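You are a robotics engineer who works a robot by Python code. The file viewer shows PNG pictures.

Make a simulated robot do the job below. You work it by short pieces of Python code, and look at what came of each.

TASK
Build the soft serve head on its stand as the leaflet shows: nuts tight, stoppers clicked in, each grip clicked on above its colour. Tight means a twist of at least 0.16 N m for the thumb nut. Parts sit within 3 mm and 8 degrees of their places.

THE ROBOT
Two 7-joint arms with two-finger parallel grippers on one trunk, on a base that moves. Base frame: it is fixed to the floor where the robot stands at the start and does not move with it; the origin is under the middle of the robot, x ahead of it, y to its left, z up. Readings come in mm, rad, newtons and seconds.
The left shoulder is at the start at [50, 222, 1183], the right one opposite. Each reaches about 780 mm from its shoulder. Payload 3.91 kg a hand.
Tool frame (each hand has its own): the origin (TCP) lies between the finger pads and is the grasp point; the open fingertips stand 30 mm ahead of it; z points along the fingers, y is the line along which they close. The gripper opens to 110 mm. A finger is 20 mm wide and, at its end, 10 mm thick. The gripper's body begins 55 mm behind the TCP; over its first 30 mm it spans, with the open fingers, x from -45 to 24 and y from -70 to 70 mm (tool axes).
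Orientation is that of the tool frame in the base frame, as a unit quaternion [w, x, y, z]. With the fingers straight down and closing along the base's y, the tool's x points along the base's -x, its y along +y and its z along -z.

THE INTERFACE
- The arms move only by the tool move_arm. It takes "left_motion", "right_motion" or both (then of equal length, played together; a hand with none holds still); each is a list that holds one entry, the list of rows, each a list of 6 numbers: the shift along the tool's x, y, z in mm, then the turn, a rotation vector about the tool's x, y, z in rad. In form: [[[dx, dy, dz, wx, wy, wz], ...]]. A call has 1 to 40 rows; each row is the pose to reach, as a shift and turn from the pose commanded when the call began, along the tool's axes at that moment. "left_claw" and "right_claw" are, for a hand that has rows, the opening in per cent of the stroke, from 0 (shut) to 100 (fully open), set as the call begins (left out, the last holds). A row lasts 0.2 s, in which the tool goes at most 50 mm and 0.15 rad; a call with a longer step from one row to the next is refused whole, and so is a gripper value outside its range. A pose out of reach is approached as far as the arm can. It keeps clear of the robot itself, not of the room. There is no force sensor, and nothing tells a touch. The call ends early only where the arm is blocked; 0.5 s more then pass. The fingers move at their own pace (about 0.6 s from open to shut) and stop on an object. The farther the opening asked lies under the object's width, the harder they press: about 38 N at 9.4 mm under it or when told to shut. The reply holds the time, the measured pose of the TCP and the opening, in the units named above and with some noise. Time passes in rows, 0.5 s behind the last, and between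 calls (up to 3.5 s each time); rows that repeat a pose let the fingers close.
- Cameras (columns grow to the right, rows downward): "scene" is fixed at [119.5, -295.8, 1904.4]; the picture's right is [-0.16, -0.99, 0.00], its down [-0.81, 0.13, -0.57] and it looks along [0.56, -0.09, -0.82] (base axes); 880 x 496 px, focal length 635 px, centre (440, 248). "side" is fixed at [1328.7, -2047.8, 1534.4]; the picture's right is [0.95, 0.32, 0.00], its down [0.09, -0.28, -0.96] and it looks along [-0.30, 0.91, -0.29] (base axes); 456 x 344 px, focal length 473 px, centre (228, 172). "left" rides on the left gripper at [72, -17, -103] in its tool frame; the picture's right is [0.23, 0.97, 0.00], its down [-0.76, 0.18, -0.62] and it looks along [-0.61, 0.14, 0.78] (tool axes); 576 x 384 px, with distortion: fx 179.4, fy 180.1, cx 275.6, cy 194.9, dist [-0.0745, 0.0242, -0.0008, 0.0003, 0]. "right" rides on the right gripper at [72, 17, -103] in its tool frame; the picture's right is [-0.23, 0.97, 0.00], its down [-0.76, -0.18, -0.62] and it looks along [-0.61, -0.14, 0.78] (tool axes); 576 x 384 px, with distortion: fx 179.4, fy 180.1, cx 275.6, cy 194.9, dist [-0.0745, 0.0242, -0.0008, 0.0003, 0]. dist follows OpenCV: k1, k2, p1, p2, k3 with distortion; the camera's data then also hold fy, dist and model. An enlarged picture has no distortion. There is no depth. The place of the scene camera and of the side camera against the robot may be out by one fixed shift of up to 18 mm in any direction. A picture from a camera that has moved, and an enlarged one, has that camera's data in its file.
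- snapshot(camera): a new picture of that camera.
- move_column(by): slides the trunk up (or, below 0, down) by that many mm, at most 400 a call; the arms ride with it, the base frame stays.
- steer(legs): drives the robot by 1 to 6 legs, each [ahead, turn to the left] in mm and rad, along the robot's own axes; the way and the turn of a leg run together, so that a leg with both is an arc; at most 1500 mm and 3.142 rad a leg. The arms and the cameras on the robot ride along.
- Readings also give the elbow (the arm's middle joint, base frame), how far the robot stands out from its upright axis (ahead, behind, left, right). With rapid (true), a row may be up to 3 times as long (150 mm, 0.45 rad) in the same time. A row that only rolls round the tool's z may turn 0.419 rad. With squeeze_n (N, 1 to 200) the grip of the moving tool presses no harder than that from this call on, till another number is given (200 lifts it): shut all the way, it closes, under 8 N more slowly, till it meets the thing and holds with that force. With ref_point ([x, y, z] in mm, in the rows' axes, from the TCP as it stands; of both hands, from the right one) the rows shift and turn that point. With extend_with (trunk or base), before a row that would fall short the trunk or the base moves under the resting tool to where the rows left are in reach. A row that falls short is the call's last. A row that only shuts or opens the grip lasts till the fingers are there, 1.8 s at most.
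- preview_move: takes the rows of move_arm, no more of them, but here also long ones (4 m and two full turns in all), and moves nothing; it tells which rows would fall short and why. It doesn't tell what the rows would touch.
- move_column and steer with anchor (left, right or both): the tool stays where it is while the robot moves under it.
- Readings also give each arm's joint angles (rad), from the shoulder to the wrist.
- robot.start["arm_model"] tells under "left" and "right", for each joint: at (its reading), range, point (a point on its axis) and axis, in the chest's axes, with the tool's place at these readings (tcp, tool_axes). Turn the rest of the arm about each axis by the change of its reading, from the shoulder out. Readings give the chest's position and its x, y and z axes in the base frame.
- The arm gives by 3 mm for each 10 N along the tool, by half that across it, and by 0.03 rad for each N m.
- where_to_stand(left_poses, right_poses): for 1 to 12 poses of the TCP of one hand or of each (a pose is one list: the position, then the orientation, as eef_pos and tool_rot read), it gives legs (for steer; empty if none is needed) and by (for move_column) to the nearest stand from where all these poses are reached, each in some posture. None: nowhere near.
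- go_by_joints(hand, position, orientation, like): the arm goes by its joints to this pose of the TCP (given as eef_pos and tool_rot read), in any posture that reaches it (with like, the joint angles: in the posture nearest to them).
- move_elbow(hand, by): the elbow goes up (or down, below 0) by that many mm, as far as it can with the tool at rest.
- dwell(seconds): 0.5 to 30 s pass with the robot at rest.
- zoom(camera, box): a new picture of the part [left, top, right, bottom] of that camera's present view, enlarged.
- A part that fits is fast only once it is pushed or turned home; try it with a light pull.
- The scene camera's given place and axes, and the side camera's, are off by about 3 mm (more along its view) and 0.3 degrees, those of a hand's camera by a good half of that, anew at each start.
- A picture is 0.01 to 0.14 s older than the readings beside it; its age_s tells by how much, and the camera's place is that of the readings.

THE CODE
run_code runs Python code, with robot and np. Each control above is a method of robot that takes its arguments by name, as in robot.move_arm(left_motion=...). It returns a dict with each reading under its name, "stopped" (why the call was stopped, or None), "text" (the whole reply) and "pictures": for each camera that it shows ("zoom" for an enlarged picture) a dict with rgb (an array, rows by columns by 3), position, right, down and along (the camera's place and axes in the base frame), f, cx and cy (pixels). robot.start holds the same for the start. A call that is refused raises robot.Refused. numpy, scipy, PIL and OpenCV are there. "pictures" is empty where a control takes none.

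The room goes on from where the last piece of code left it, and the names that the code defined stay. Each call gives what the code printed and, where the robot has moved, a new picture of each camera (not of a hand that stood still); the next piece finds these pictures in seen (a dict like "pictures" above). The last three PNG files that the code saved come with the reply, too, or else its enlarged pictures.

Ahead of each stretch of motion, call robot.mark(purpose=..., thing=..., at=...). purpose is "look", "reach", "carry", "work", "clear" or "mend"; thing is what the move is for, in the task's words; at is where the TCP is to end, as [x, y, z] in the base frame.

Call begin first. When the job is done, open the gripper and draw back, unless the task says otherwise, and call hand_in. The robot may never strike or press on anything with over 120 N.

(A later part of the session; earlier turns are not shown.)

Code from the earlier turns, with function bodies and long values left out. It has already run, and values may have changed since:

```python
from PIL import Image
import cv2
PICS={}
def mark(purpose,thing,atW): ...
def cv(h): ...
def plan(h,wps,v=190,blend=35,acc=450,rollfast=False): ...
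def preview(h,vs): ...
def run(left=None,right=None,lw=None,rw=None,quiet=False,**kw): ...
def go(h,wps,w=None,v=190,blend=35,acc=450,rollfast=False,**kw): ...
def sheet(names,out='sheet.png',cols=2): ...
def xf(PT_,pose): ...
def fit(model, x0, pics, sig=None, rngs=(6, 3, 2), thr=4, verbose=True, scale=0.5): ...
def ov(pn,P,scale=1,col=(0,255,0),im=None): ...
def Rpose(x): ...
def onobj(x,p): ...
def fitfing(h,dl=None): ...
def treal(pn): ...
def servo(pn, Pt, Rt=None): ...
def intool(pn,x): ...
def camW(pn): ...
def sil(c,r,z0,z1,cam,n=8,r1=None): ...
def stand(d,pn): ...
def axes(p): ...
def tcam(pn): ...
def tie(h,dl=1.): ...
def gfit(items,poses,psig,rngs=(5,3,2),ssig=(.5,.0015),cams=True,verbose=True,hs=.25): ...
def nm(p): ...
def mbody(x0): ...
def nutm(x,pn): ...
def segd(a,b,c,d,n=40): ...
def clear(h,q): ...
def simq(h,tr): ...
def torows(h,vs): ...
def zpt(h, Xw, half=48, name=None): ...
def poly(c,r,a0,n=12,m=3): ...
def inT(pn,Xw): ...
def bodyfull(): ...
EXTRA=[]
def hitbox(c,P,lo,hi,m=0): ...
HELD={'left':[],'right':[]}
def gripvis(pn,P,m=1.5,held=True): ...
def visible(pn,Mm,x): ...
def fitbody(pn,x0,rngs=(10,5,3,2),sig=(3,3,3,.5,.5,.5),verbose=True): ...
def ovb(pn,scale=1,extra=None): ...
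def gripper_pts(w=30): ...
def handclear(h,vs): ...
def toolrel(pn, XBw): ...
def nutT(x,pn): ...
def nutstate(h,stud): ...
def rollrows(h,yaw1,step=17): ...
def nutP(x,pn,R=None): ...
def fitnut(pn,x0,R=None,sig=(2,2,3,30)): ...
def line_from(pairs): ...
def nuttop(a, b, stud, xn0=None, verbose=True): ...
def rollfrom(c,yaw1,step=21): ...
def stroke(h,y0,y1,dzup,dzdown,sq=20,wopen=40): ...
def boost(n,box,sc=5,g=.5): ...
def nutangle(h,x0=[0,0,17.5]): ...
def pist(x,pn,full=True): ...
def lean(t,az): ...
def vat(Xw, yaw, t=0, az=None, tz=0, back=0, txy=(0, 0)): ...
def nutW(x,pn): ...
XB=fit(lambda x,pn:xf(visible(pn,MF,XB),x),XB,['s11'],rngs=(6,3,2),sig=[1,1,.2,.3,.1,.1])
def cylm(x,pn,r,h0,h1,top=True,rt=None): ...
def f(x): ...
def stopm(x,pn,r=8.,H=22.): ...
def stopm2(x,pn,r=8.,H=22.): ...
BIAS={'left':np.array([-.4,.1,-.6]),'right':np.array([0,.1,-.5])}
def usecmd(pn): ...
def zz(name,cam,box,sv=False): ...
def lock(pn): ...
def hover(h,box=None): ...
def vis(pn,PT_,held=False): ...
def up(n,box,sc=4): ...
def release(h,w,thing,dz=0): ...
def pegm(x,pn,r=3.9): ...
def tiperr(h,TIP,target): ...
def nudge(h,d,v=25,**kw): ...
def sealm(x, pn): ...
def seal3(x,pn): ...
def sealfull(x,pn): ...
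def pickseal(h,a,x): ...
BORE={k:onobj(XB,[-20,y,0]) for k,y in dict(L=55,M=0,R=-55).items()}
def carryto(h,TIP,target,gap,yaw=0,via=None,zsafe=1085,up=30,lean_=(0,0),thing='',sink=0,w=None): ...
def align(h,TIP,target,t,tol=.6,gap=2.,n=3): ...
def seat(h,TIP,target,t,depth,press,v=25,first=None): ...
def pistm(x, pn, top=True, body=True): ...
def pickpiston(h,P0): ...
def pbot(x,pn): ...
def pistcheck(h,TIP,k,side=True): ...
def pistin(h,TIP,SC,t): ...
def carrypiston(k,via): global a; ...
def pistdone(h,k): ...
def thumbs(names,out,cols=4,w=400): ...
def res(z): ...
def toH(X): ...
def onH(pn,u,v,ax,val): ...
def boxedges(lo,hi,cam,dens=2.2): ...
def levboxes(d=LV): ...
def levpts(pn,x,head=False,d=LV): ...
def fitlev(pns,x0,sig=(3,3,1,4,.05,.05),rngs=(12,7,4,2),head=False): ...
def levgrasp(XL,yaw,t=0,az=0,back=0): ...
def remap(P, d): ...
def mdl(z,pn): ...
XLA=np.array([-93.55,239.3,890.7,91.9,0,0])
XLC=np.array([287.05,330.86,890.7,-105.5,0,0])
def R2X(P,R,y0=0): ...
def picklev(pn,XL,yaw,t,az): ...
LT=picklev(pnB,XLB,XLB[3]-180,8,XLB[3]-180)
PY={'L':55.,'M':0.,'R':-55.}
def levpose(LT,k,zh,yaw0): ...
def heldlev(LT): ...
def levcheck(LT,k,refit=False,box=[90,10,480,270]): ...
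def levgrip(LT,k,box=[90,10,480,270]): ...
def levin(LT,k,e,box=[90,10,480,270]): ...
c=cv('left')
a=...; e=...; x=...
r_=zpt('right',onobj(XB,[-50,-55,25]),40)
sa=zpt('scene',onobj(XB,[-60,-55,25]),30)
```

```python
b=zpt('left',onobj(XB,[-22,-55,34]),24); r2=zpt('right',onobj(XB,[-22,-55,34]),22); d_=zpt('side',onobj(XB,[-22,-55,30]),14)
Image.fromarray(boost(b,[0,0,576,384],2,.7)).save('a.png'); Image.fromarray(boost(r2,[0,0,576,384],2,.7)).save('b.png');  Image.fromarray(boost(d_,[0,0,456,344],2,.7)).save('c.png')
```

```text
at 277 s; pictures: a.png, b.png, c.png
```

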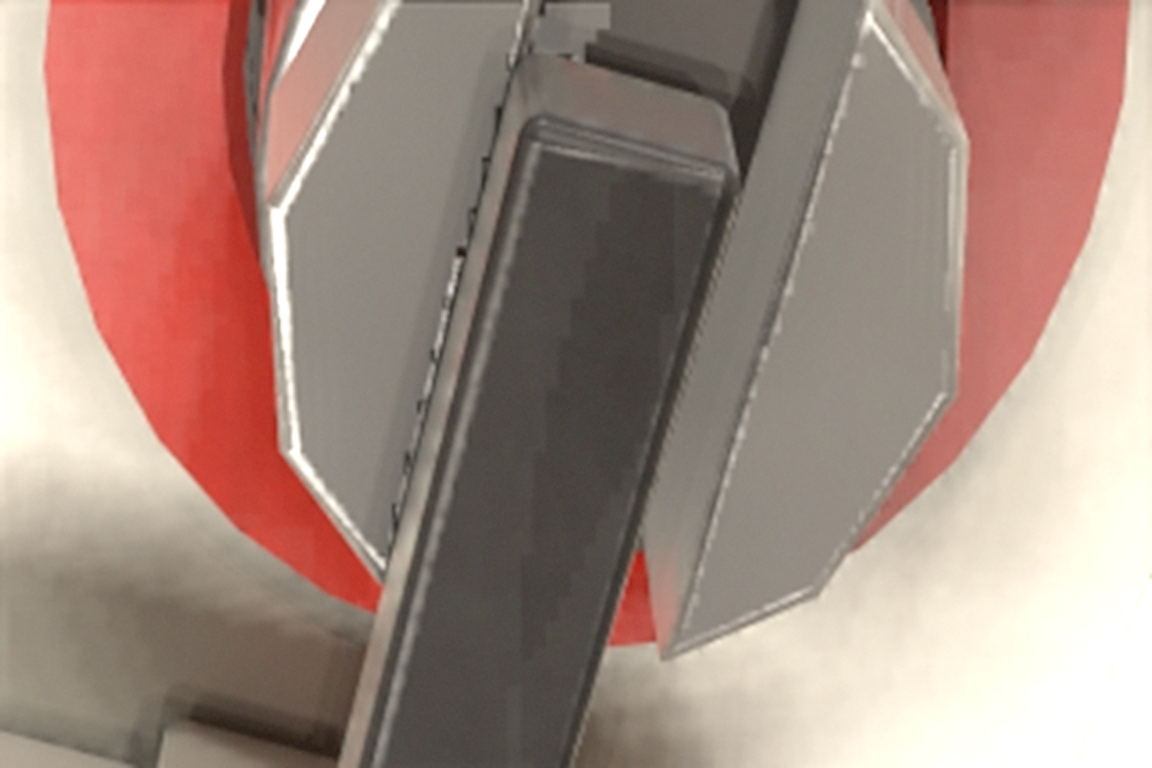

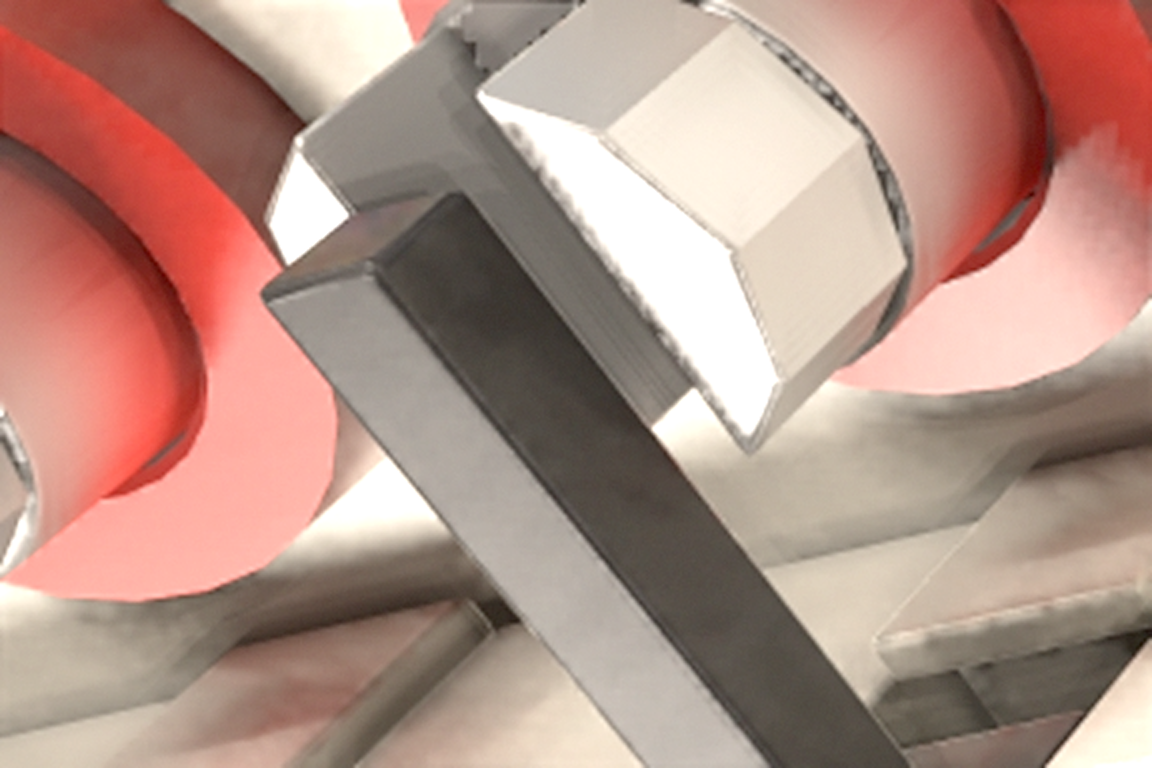

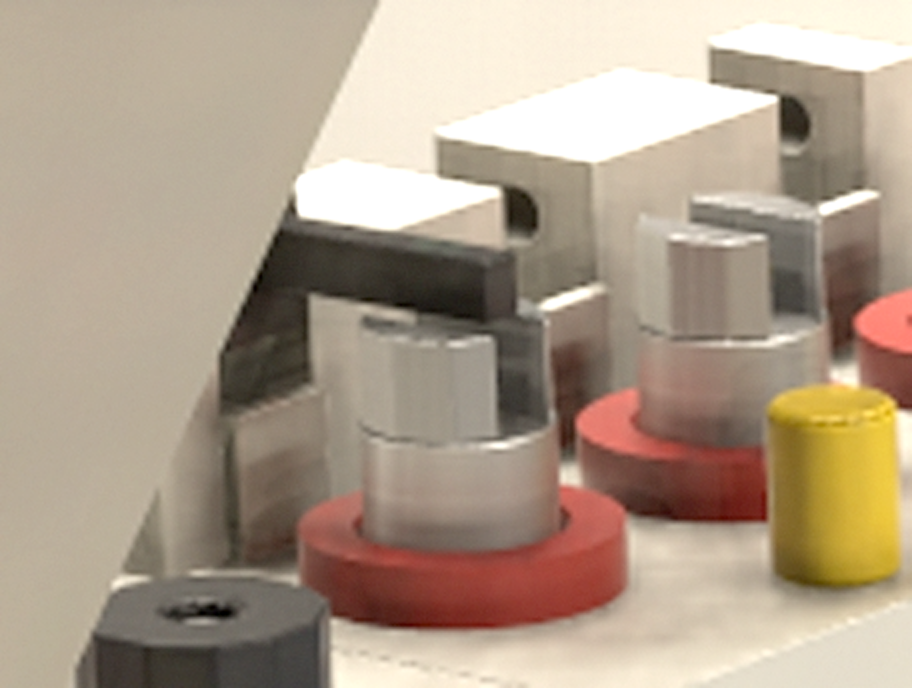

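```python
c=cv('left')
go('left',[c+[0,0,2.8,0,0,0],c+[0,-.5,3,-1.3,0,0],c+[0,-.5,-1.5,-1.3,0,0]],v=[20,10,14],blend=.3)
a,e,x=levgrip(LT,'R')
if e[2]<24.5:
    nudge('left',[-e[0]*.8,0,16.8-e[2]],v=20); a,e,x=levgrip(LT,'R')
r_=zpt('right',onobj(XB,[-45,-55,25]),40); sa=zpt('scene',onobj(XB,[-60,-55,25]),30)
sheet([ov(a,xf(levpts(a,x,True),x)[0],im=ovb(a)),r_,sa])
```

```text
left W [ -65.63  -54.76 1094.2 ] err [ 0.1  -0.89  1.43] rot err(deg) [-0.13 -0.07 -0.1 ] w 12.9 q [ 2.27 -0.13 -2.18  1.32 -0.52  1.25  1.36] elb [ -97.  215. 1364.] chest z 1183.2 t 278.2
fit [   1.47    0.56 1008.12    0.12   -0.02   -0.03] | l_164 171/230 med 0.17
tool [ -65.86  -53.49 1092.9 ] minus cmd [-0.13  0.39  0.13] [-0.16 -0.2  -0.1 ]
lever [-0.01 -0.46 20.84 -1.39 -0.37 -0.3 ]
left W [ -65.05  -54.61 1089.3 ] err [ 0.67 -0.74  0.57] rot err(deg) [-0.13 -0.07 -0.1 ] w 12.9 q [ 2.26 -0.13 -2.18  1.33 -0.53  1.25  1.36] elb [ -95.  218. 1362.] chest z 1183.2 t 278.9
fit [   2.18    2.75 1008.81    0.11    0.05   -0.09] | l_165 165/221 med 0.17
tool [ -65.55  -53.42 1089.37] minus cmd [0.18 0.45 0.64] [-0.14 -0.1  -0.08]
lever [ 0.2  -0.37 17.31 -1.37 -0.35 -0.2 ]
at 279 s; pictures: scene, left, side, sheet.png
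```

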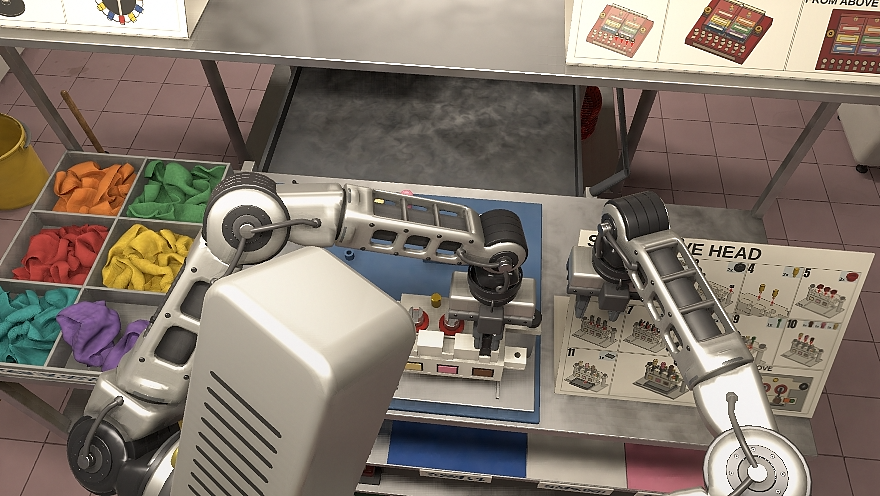

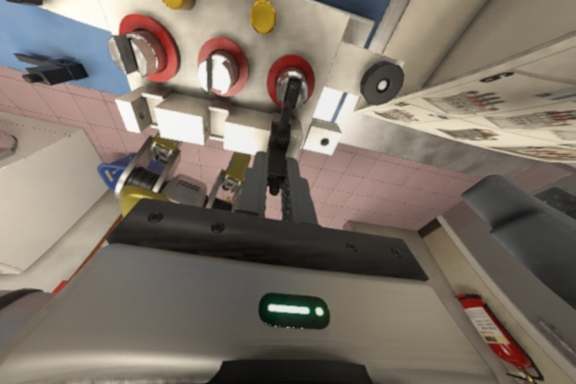

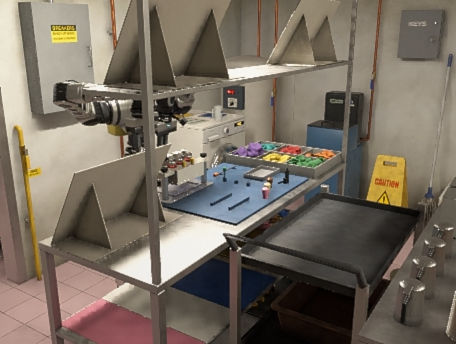

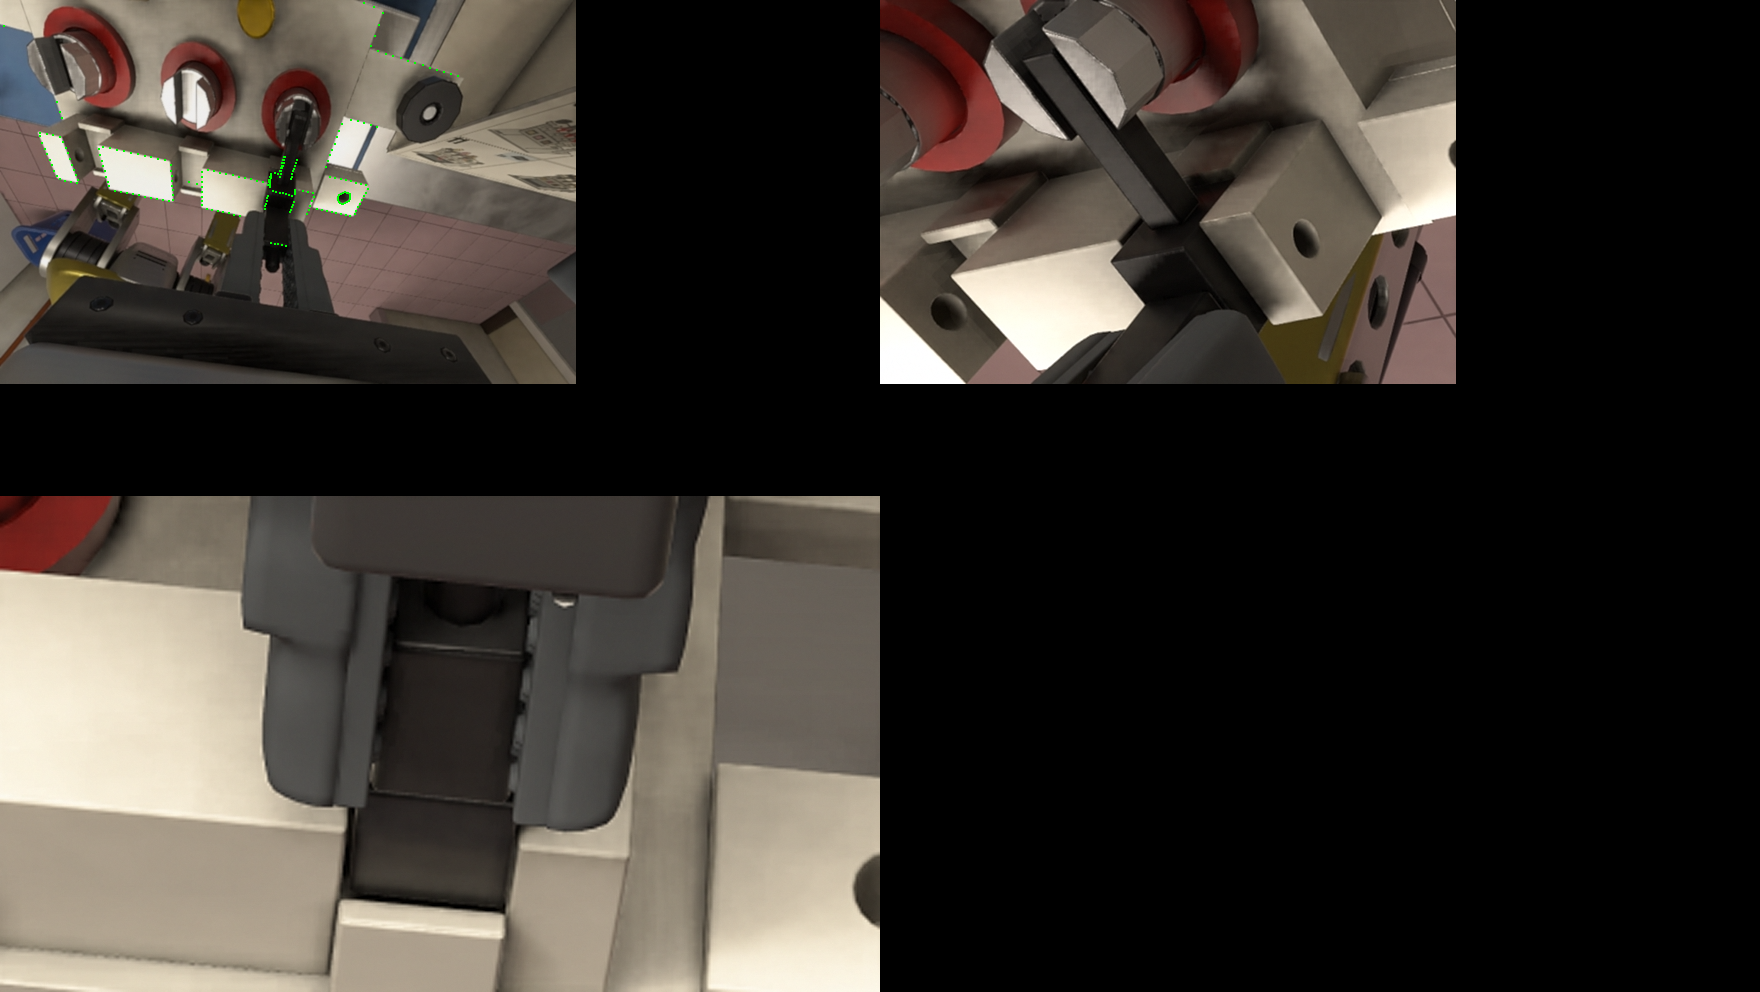

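```python
nudge('left',[-.2,.25,-4,.9],v=20); a,e,x=levgrip(LT,'R')
ims=[]; SLOT={}
for k in 'ML':
    b=zpt('left',BORE[k]+[0,0,33],26); s_=zpt('scene',BORE[k]+[0,0,33],16)
    xx=fit(lambda x,pn:pistm(x,pn,body=False),np.r_[BORE[k]+[-.5,-1,33.7],0],[b],sig=[1.5,1.5,.05,4],rngs=(16,10,5,3)); SLOT[k]=np.r_[toH(xx[:3])-[-20,PY[k],0],xx[3]-XB[3]]; print(k,SLOT[k]); ims.append(ov(b,pistm(xx,b,body=False)[0]))
sheet(ims)
```

```text
left W [ -65.45  -53.89 1087.4 ] err [ 0.48 -0.26  2.67] rot err(deg) [-0.1   0.05 -0.19] w 12.9 q [ 2.26 -0.13 -2.19  1.34 -0.53  1.23  1.37] elb [ -97.  216. 1364.] chest z 1183.2 t 279.6
fit [   1.83    1.01 1008.83    0.21    0.01    0.04] | l_168 161/222 med 0.14
tool [ -66.42  -53.2  1086.33] minus cmd [-0.5   0.43  1.6 ] [-0.25 -0.26 -0.2 ]
lever [-0.5  -0.08 14.28 -0.6  -0.34 -0.36]
fit [ -20.26    1.58 1041.67    0.08] | l_169 30/48 med 0.49
M [-1.31 -0.1  32.46 -0.1 ]
fit [ -19.75   57.25 1042.86    0.65] | l_171 26/48 med 0.63
L [-0.63  0.56 33.69  0.47]
at 280 s; pictures: scene, side, sheet.png
```

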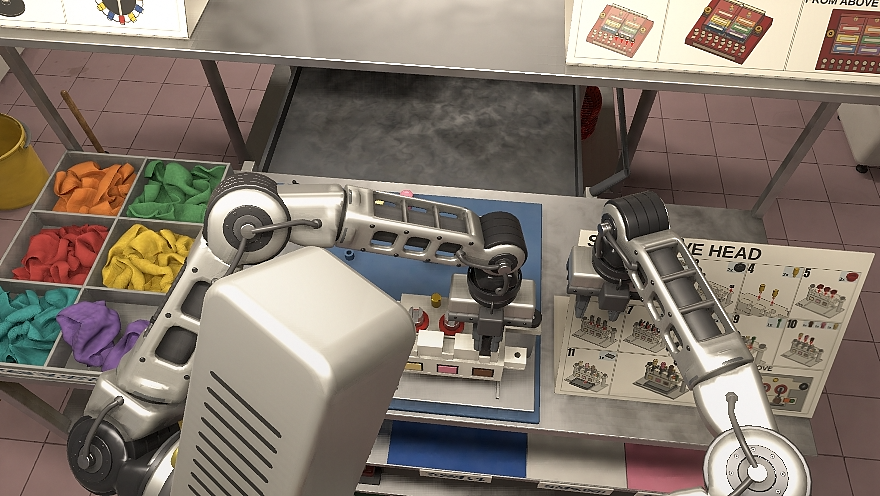

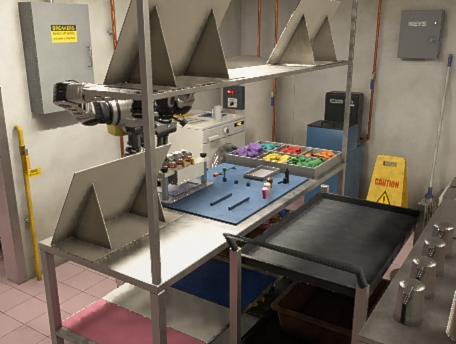

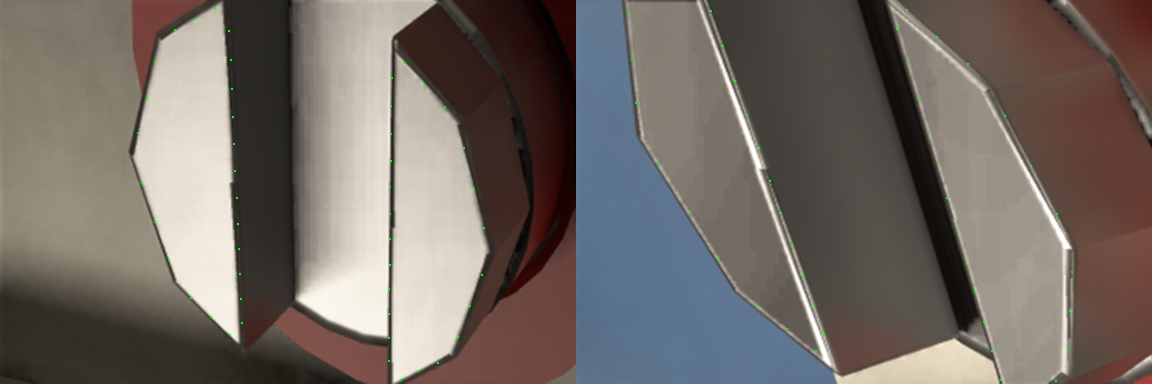

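```python
def levboxH(k): return [([-75,PY[k]-8,14],[-51,PY[k]+8,38.5]),([-75,PY[k]-7,38],[-61,PY[k]+7,72]),([-72,PY[k]-4,72],[-64,PY[k]+4,84]),([-51,PY[k]-3.5,22],[-13,PY[k]+3.5,31])]
release('left',32,'lever'); HELD['left']=[]; EXTRA+=levboxH('R')
vg=levgrasp(XLA,XLA[3]); vh=levgrasp(XLA,XLA[3],back=30); vh[:3]-=BIAS['left']
mark('reach','lever',vg[:3]); c=cv('left')
tr=plan('left',[c+[3,0,52,0,0,0],np.r_[-85,205,1125,110,0,0],np.r_[vh[:2],1040,vh[3:]],vh],blend=[14,70,30,0],v=[120,230,200,130])
preview('left',tr); run(left=tr)
pnA=zpt('left',onobj(XLA,[10,0,25]),80); x,ims=fitlev([pnA],XLA,sig=(3,3,.3,3,.05,.05))
r_=zpt('right',onobj(XB,[-45,-55,40]),55); sa=zpt('scene',onobj(XB,[-60,-55,35]),45)
sheet(ims+[r_,sa])
```

```text
preview left every row is in reach
left W [-90.85 234.53 983.6 ] err [1.34 0.72 0.7 ] rot err(deg) [-0.16 -0.02 -0.23] w 32.0 q [ 2.11  0.92 -2.19  2.46 -1.5   1.22  0.24] elb [ -57.  504. 1271.] chest z 1182.5 t 284.3
fit [-93.98 239.74 889.41  92.56   0.11   0.  ] | l_173 124/155 med 0.30
at 284 s; pictures: scene, left, side, sheet.png
```

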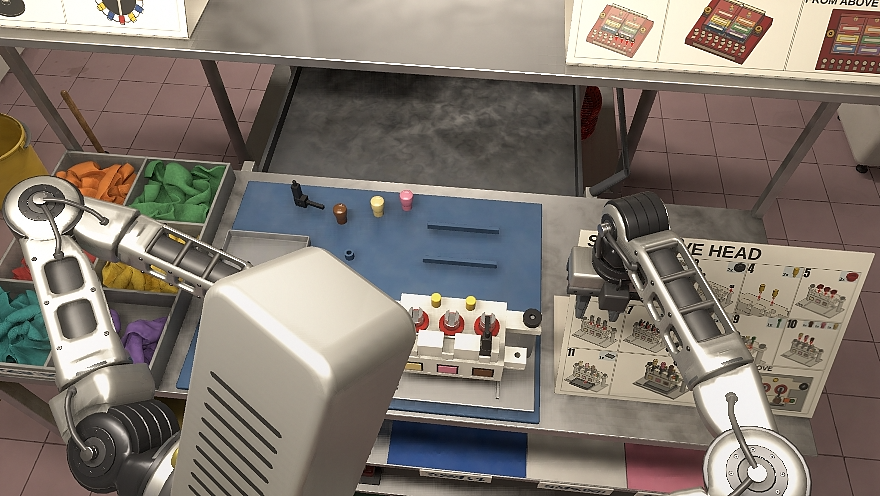

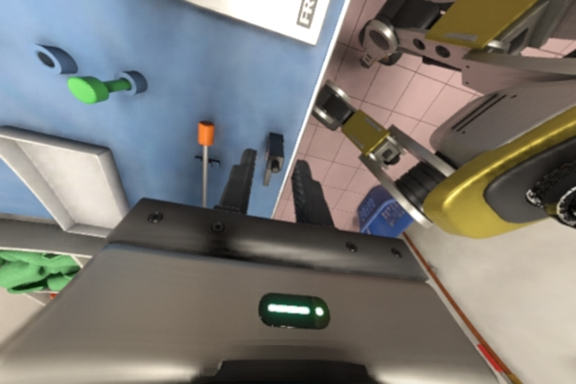

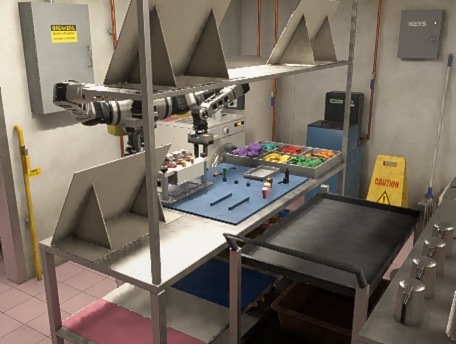

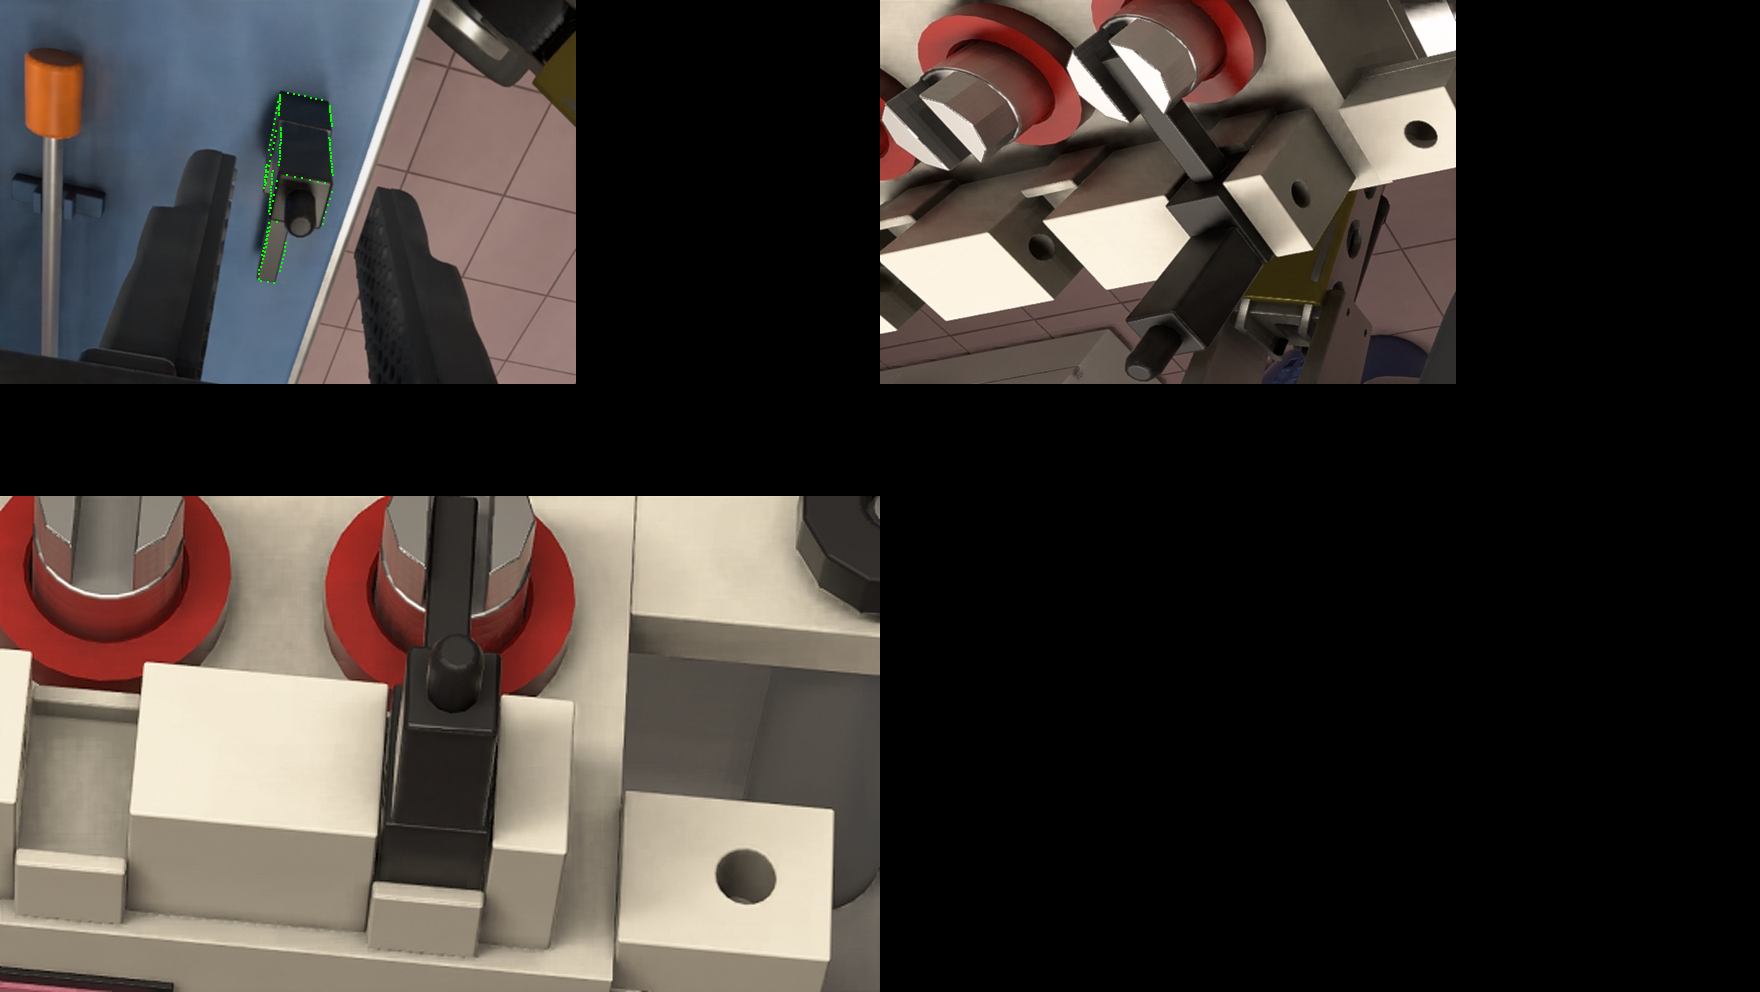

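```python
zz('rod2','left',[140,100,290,220]); zz('pin2','left',[50,45,170,125]); zz('tray2','left',[0,100,180,250])
XLA=np.r_[x[:2],890.7,92.2,0,0]
LT=picklev(pnA,XLA,XLA[3],0,0); Image.open('sheet.png').save('a.png')
```

```text
[ -0.83   1.34 -28.1    0.43  -0.03   0.23]
left W [-92.83 234.21 955.5 ] err [ 0.18 -0.93  0.7 ] rot err(deg) [ 0.05 -0.23 -0.  ] w 32.0 q [ 1.98  0.92 -2.18  2.46 -1.63  1.22  0.28] elb [ -47.  503. 1247.] chest z 1182.6 t 285.3
left W [-92.74 234.23 955.5 ] err [ 0.27 -0.91  0.7 ] rot err(deg) [ 0.02 -0.07  0.  ] w 12.8 q [ 1.98  0.92 -2.18  2.45 -1.63  1.22  0.28] elb [ -44.  499. 1248.] chest z 1182.5 t 285.8
fit [-92.35 239.48 890.3   91.77  -0.31   1.  ] | l_176 33/36 med 0.13
lever in tool [-4.41 -0.06 64.53] [[-1.   -0.01 -0.02]
 [-0.01  1.    0.01]
 [ 0.02  0.01 -1.  ]]
at 286 s; pictures: scene, left, side, sheet.png, a.png
```

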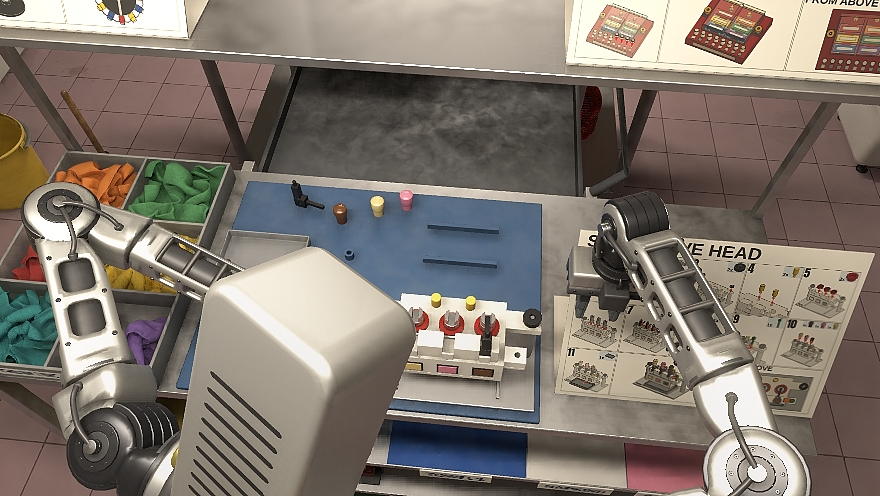

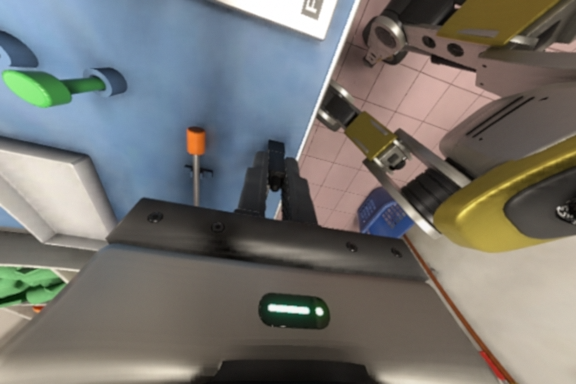

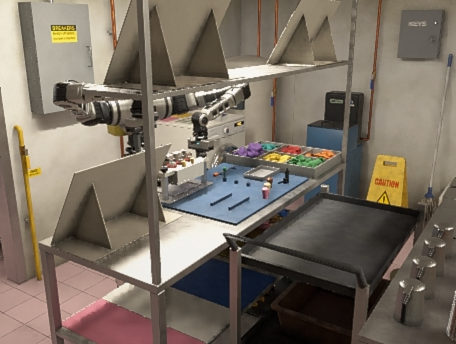

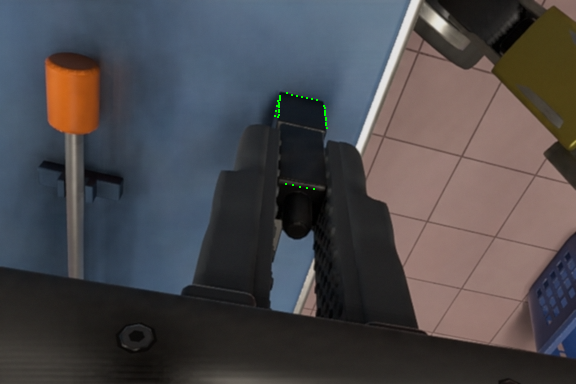

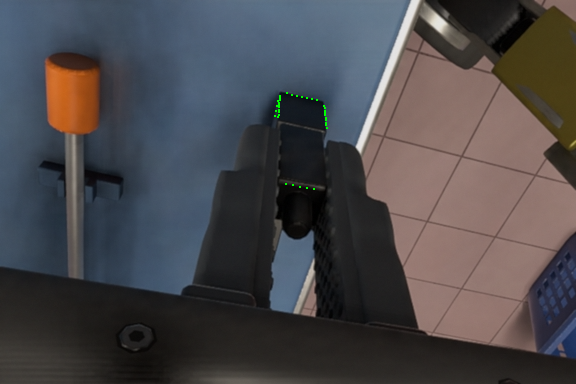

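```python
def levmulti(LT,k,box=[90,10,480,270],scene=True):
    a,e,xg=levgrip(LT,k,box); P,R=tcam(a)
    b=zpt('left',onobj(xg,[0,0,15]),50)
    ra=nm('r'); zz(ra,'right',[20,90,250,243]); fitbody(ra,XB,rngs=(10,6,3,2)); lock(ra); r_=zpt('right',onobj(xg,[15,0,12]),42)
    x3,ims=fitlev([b,r_],xg,sig=(1,1,1,1,.4,.6),rngs=(6,4,2),head=True)
    e3=np.r_[toH(x3[:3])-[-63.1,PY[k],0],x3[3]-XB[3],x3[4:]]; print('two cameras',e3)
    sa=zpt('scene',onobj(XB,[-55,PY[k],25]),40)
    sheet([ovb(a)]+ims+[cv2.resize(PICS[sa]['rgb'],(576,325))]); return e,e3,((x3[:3]-P)@R,R.T@Rpose(x3))
v=levpose(LT,'M',38.5,0); v[:3]-=BIAS['left']; print(v)
mark('carry','lever',levpose(LT,'M',14.5,0)[:3]); c=cv('left')
tr=plan('left',[c+[0,0,50,0,0,0],np.r_[-85,205,1130,50,0,0],np.r_[v[:2],1132,v[3:]],v],blend=[20,55,12,0],v=[120,210,210,70])
preview('left',tr); run(left=tr); HELD['left']=heldlev(LT)
e,e3,LT3=levmulti(LT,'M')
```

```text
[ -66.78    0.74 1111.24    0.55    1.35    0.29]
preview left every row is in reach
left W [ -66.07    0.78 1112.1 ] err [0.71 0.03 0.86] rot err(deg) [-0.02  0.23 -0.08] w 12.8 q [ 2.    0.17 -1.67  1.63 -1.16  1.53 -1.36] elb [ -30.  288. 1307.] chest z 1184.5 t 289.8
fit [   1.68    1.09 1009.05    0.26    0.15   -0.02] | l_177 202/210 med 0.15
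tool [ -67.74    1.37 1111.55] minus cmd [-0.96  0.62  0.31] [-0.16  0.2  -0.22]
lever [ 0.01 -0.08 37.99 -0.22 -0.19  0.1 ]
fit [   3.14    1.73 1008.67    0.15    0.04   -0.08] | r_179 200/207 med 0.14
fit [ -62.06    1.54 1046.96    1.12   -0.26   -0.35] | l_178 32/35 med 0.18; r_180 94/125 med 0.48
two cameras [-0.01 -0.01 37.83  0.93 -0.26 -0.35]
at 290 s; pictures: scene, left, side, sheet.png
```

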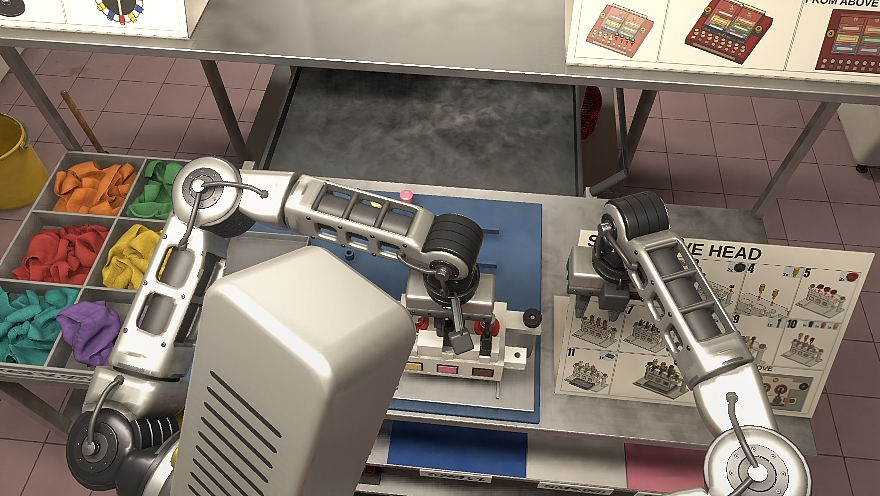

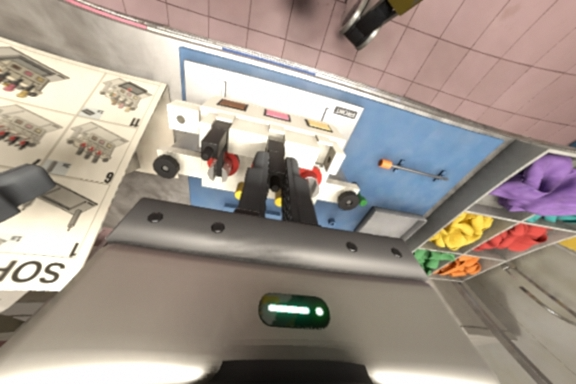

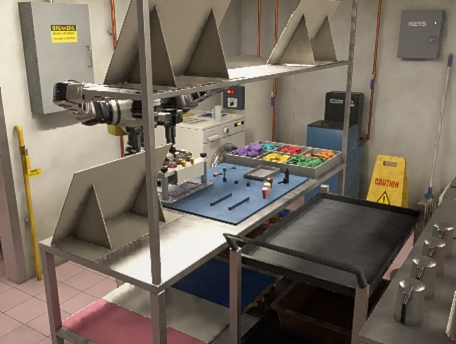

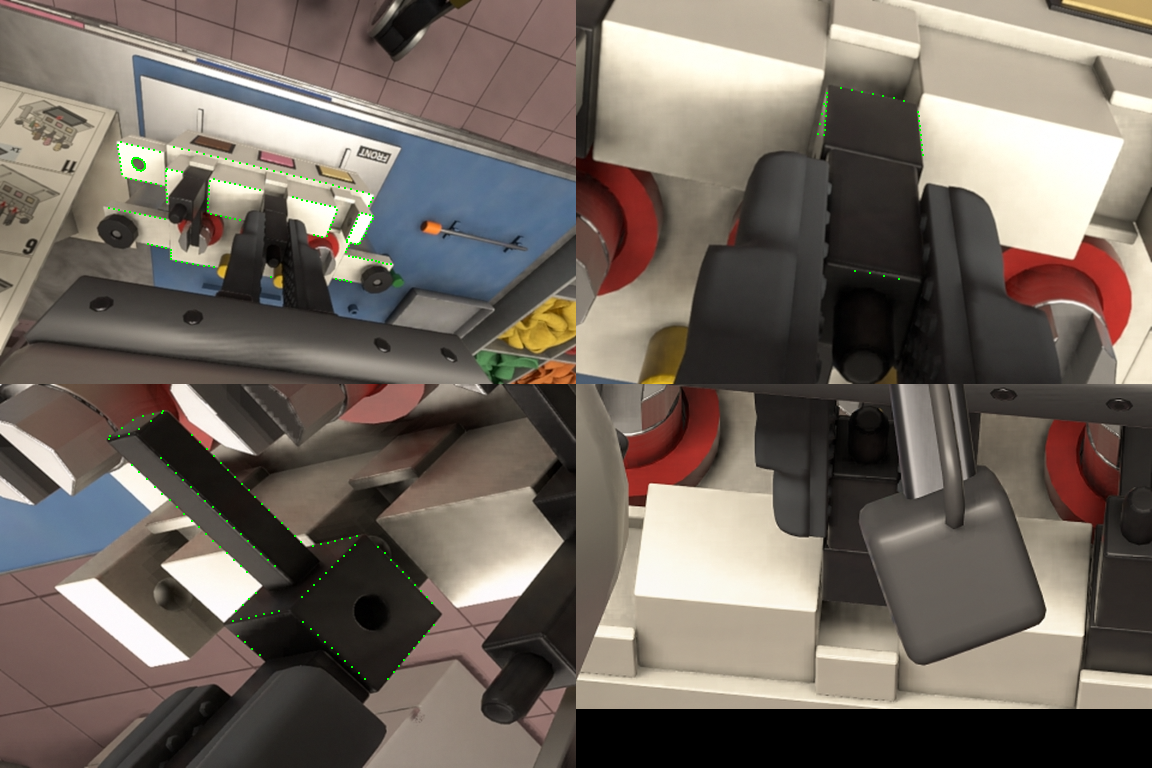

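```python
def levdown(LT,k,e,yawt,box=[90,10,480,270]):
    for zt,lim,kx,ky in((31,33.5,1,1),(22,24.6,.7,.5),(16.5,18.6,.8,.4),(13.2,15.3,.5,.3)):
        c=cv('left'); d=np.r_[-e[0]*kx,-e[1]*ky,zt-e[2],(yawt-e[3]) if zt==31 else 0,0,0]
        go('left',[c+d*[1,1,.25,1,0,0],c+d],v=25,blend=1,quiet=True); a,e,x=levgrip(LT,k,box)
        if e[2]>lim: print('held up at',e[2]); break
    r_=zpt('right',onobj(XB,[-45,PY[k],25]),40); b=zpt('left',onobj(XB,[-55,PY[k],25]),50)
    sheet([b,r_]); return e
LT=LT3
e=levdown(LT,'M',e3,-.5)
```

```text
fit [   1.3     1.46 1009.35    0.25    0.2    -0.05] | l_182 199/206 med 0.15
tool [ -67.69    1.45 1105.33] minus cmd [-0.92  0.69  0.92] [-0.16  0.2   0.  ]
lever [ 0.03 -0.02 31.61 -0.28 -0.23 -0.35]
fit [   1.59    2.08 1009.66    0.24    0.12   -0.04] | l_183 194/201 med 0.17
tool [ -68.17    1.77 1095.77] minus cmd [-1.38  1.01  0.97] [-0.2   0.27  0.02]
lever [-0.54  0.27 22.05 -0.27 -0.27 -0.29]
fit [   2.39    3.39 1009.44    0.23    0.06   -0.02] | l_184 194/203 med 0.17
tool [ -68.1     1.86 1093.14] minus cmd [-1.75  1.21  3.88] [-0.29  0.23  0.01]
lever [-0.43  0.26 19.42 -0.28 -0.36 -0.32]
held up at 19.415216135913763
at 292 s; pictures: scene, left, side, sheet.png
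```

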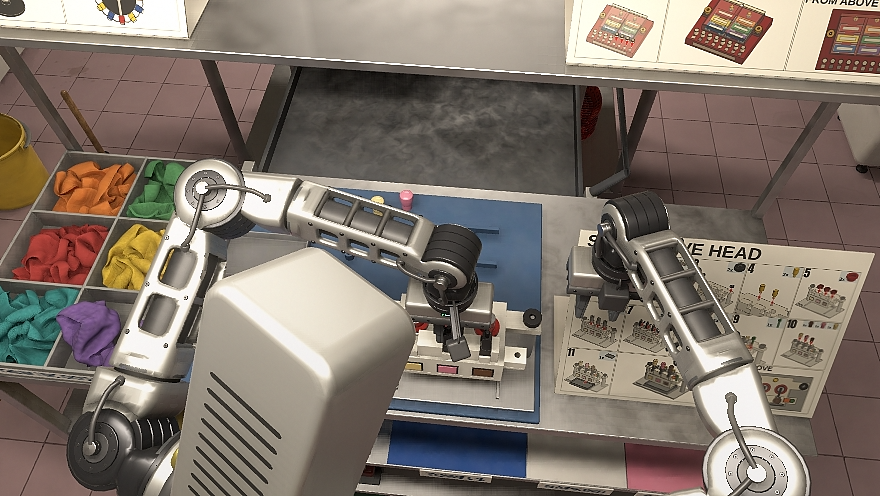

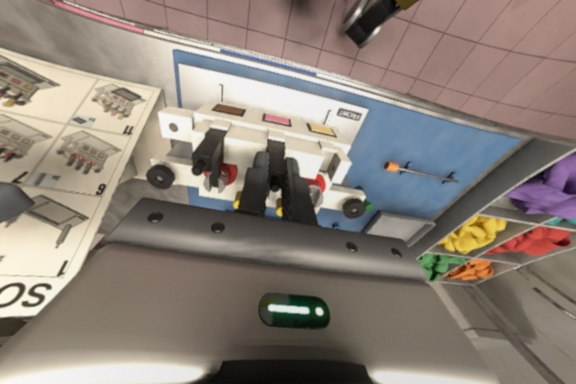

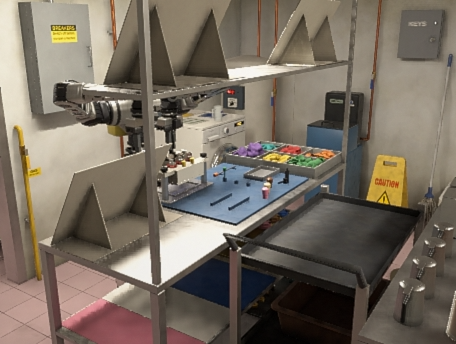

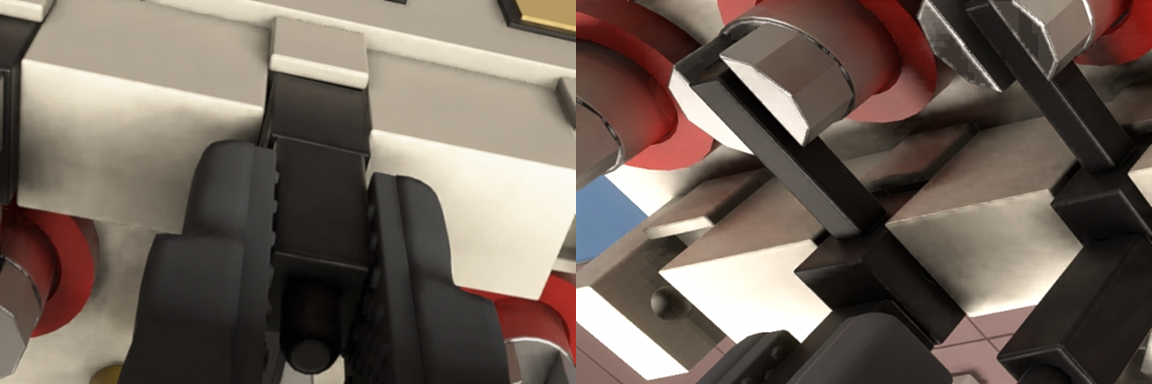

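```python
c=cv('left'); go('left',[c+[.1,0,2.7,0,0,0],c+[.5,-.2,2.9,0,0,0],c+[.5,-.2,-.3,0,0,0]],v=[18,8,14],blend=.3,quiet=True); a,e,x=levgrip(LT,'M')
if e[2]<18.5:
    nudge('left',[0,0,13.2-e[2]],v=20); a,e,x=levgrip(LT,'M')
r_=zpt('right',onobj(XB,[-45,0,25]),40); b=zpt('left',onobj(XB,[-55,0,25]),50); sheet([b,r_])
```

```text
fit [   2.17    2.42 1010.34    0.2     0.09   -0.01] | l_187 194/201 med 0.16
tool [ -67.17    1.07 1089.98] minus cmd [-1.31  0.62  1.03] [-0.16  0.29  0.04]
lever [ 0.42 -0.37 16.26 -0.25 -0.23 -0.26]
left W [ -65.94    0.29 1088.3 ] err [-0.09 -0.16  2.4 ] rot err(deg) [0.18 0.36 0.1 ] w 12.8 q [ 1.98  0.17 -1.72  1.65 -1.19  1.48 -1.38] elb [ -28.  285. 1297.] chest z 1182.3 t 293.6
fit [   1.34    1.99 1010.69    0.28    0.03   -0.11] | l_188 194/201 med 0.14
tool [ -67.17    0.84 1088.16] minus cmd [-1.31  0.39  2.26] [0.01 0.27 0.08]
lever [ 0.45 -0.41 14.43 -0.2  -0.06 -0.29]
at 294 s; pictures: scene, left, side, sheet.png
```

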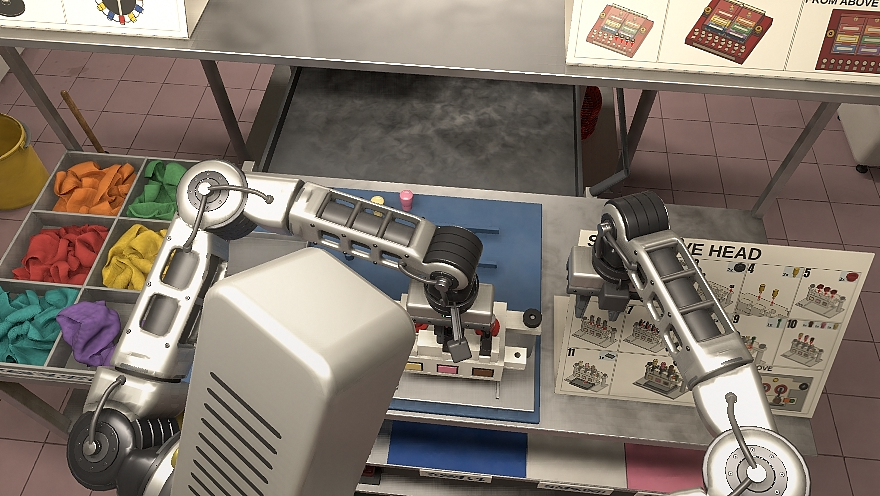

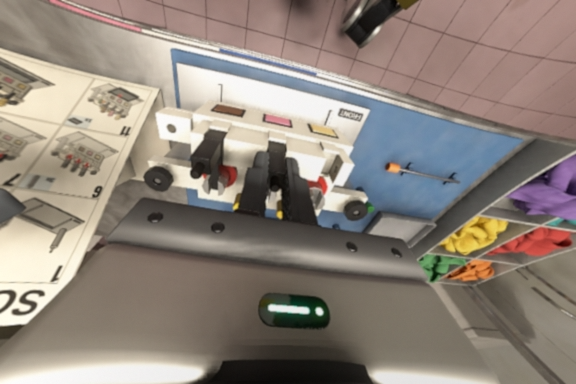

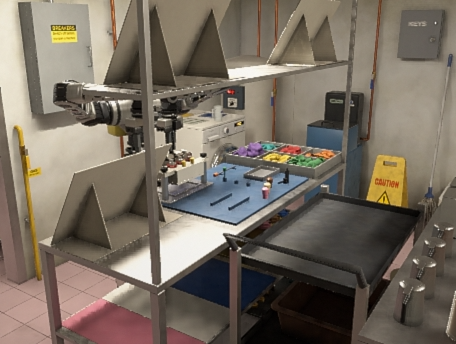

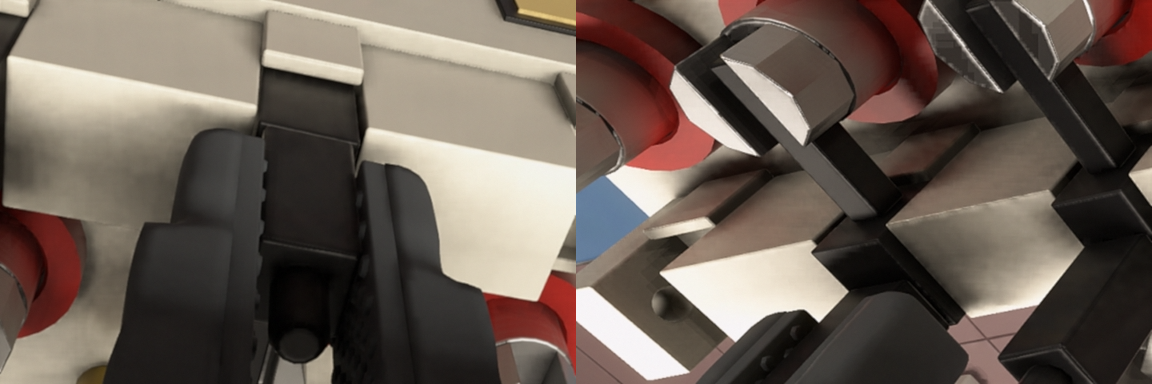

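```python
yw=XLC[3]+90
vg=levgrasp(XLC,yw,10,yw); vh=levgrasp(XLC,yw,10,yw,back=30); vh[:3]-=BIAS['left']; c=cv('left')
tr=plan('left',[c+[0,0,52,0,0,0],np.r_[40,190,1135,-8,3,0],np.r_[vh[0]-14,vh[1],1040,vh[3:]],vh],blend=[14,80,35,0],v=[120,240,240,130])
preview('left',tr+[vg]); print(simq('left',tr+[vg])[-1])
release('left',32,'lever'); HELD['left']=[]; EXTRA+=levboxH('M')
mark('reach','lever',vg[:3]); run(left=tr)
pnC=zpt('left',onobj(XLC,[10,0,25]),90); x,ims=fitlev([pnC],XLC,sig=(3,3,.3,3,.05,.05))
r_=zpt('right',onobj(XB,[-45,-25,40]),65); sa=zpt('scene',onobj(XB,[-60,-25,35]),55)
sheet(ims+[r_,sa])
```

```text
preview left every row is in reach
[ 1.59  0.75 -1.8   0.86 -1.45  1.24 -2.96]
left W [280.55 339.12 982.  ] err [-0.83  1.66 -0.16] rot err(deg) [-0.14  0.02  0.08] w 31.7 q [ 1.64  0.79 -1.78  0.9  -1.46  1.3  -2.95] elb [ -16.  455. 1195.] chest z 1184.2 t 298.3
fit [ 286.56  330.48  890.95 -105.12    0.78    0.33] | l_191 153/172 med 0.26
at 298 s; pictures: scene, left, side, sheet.png
```

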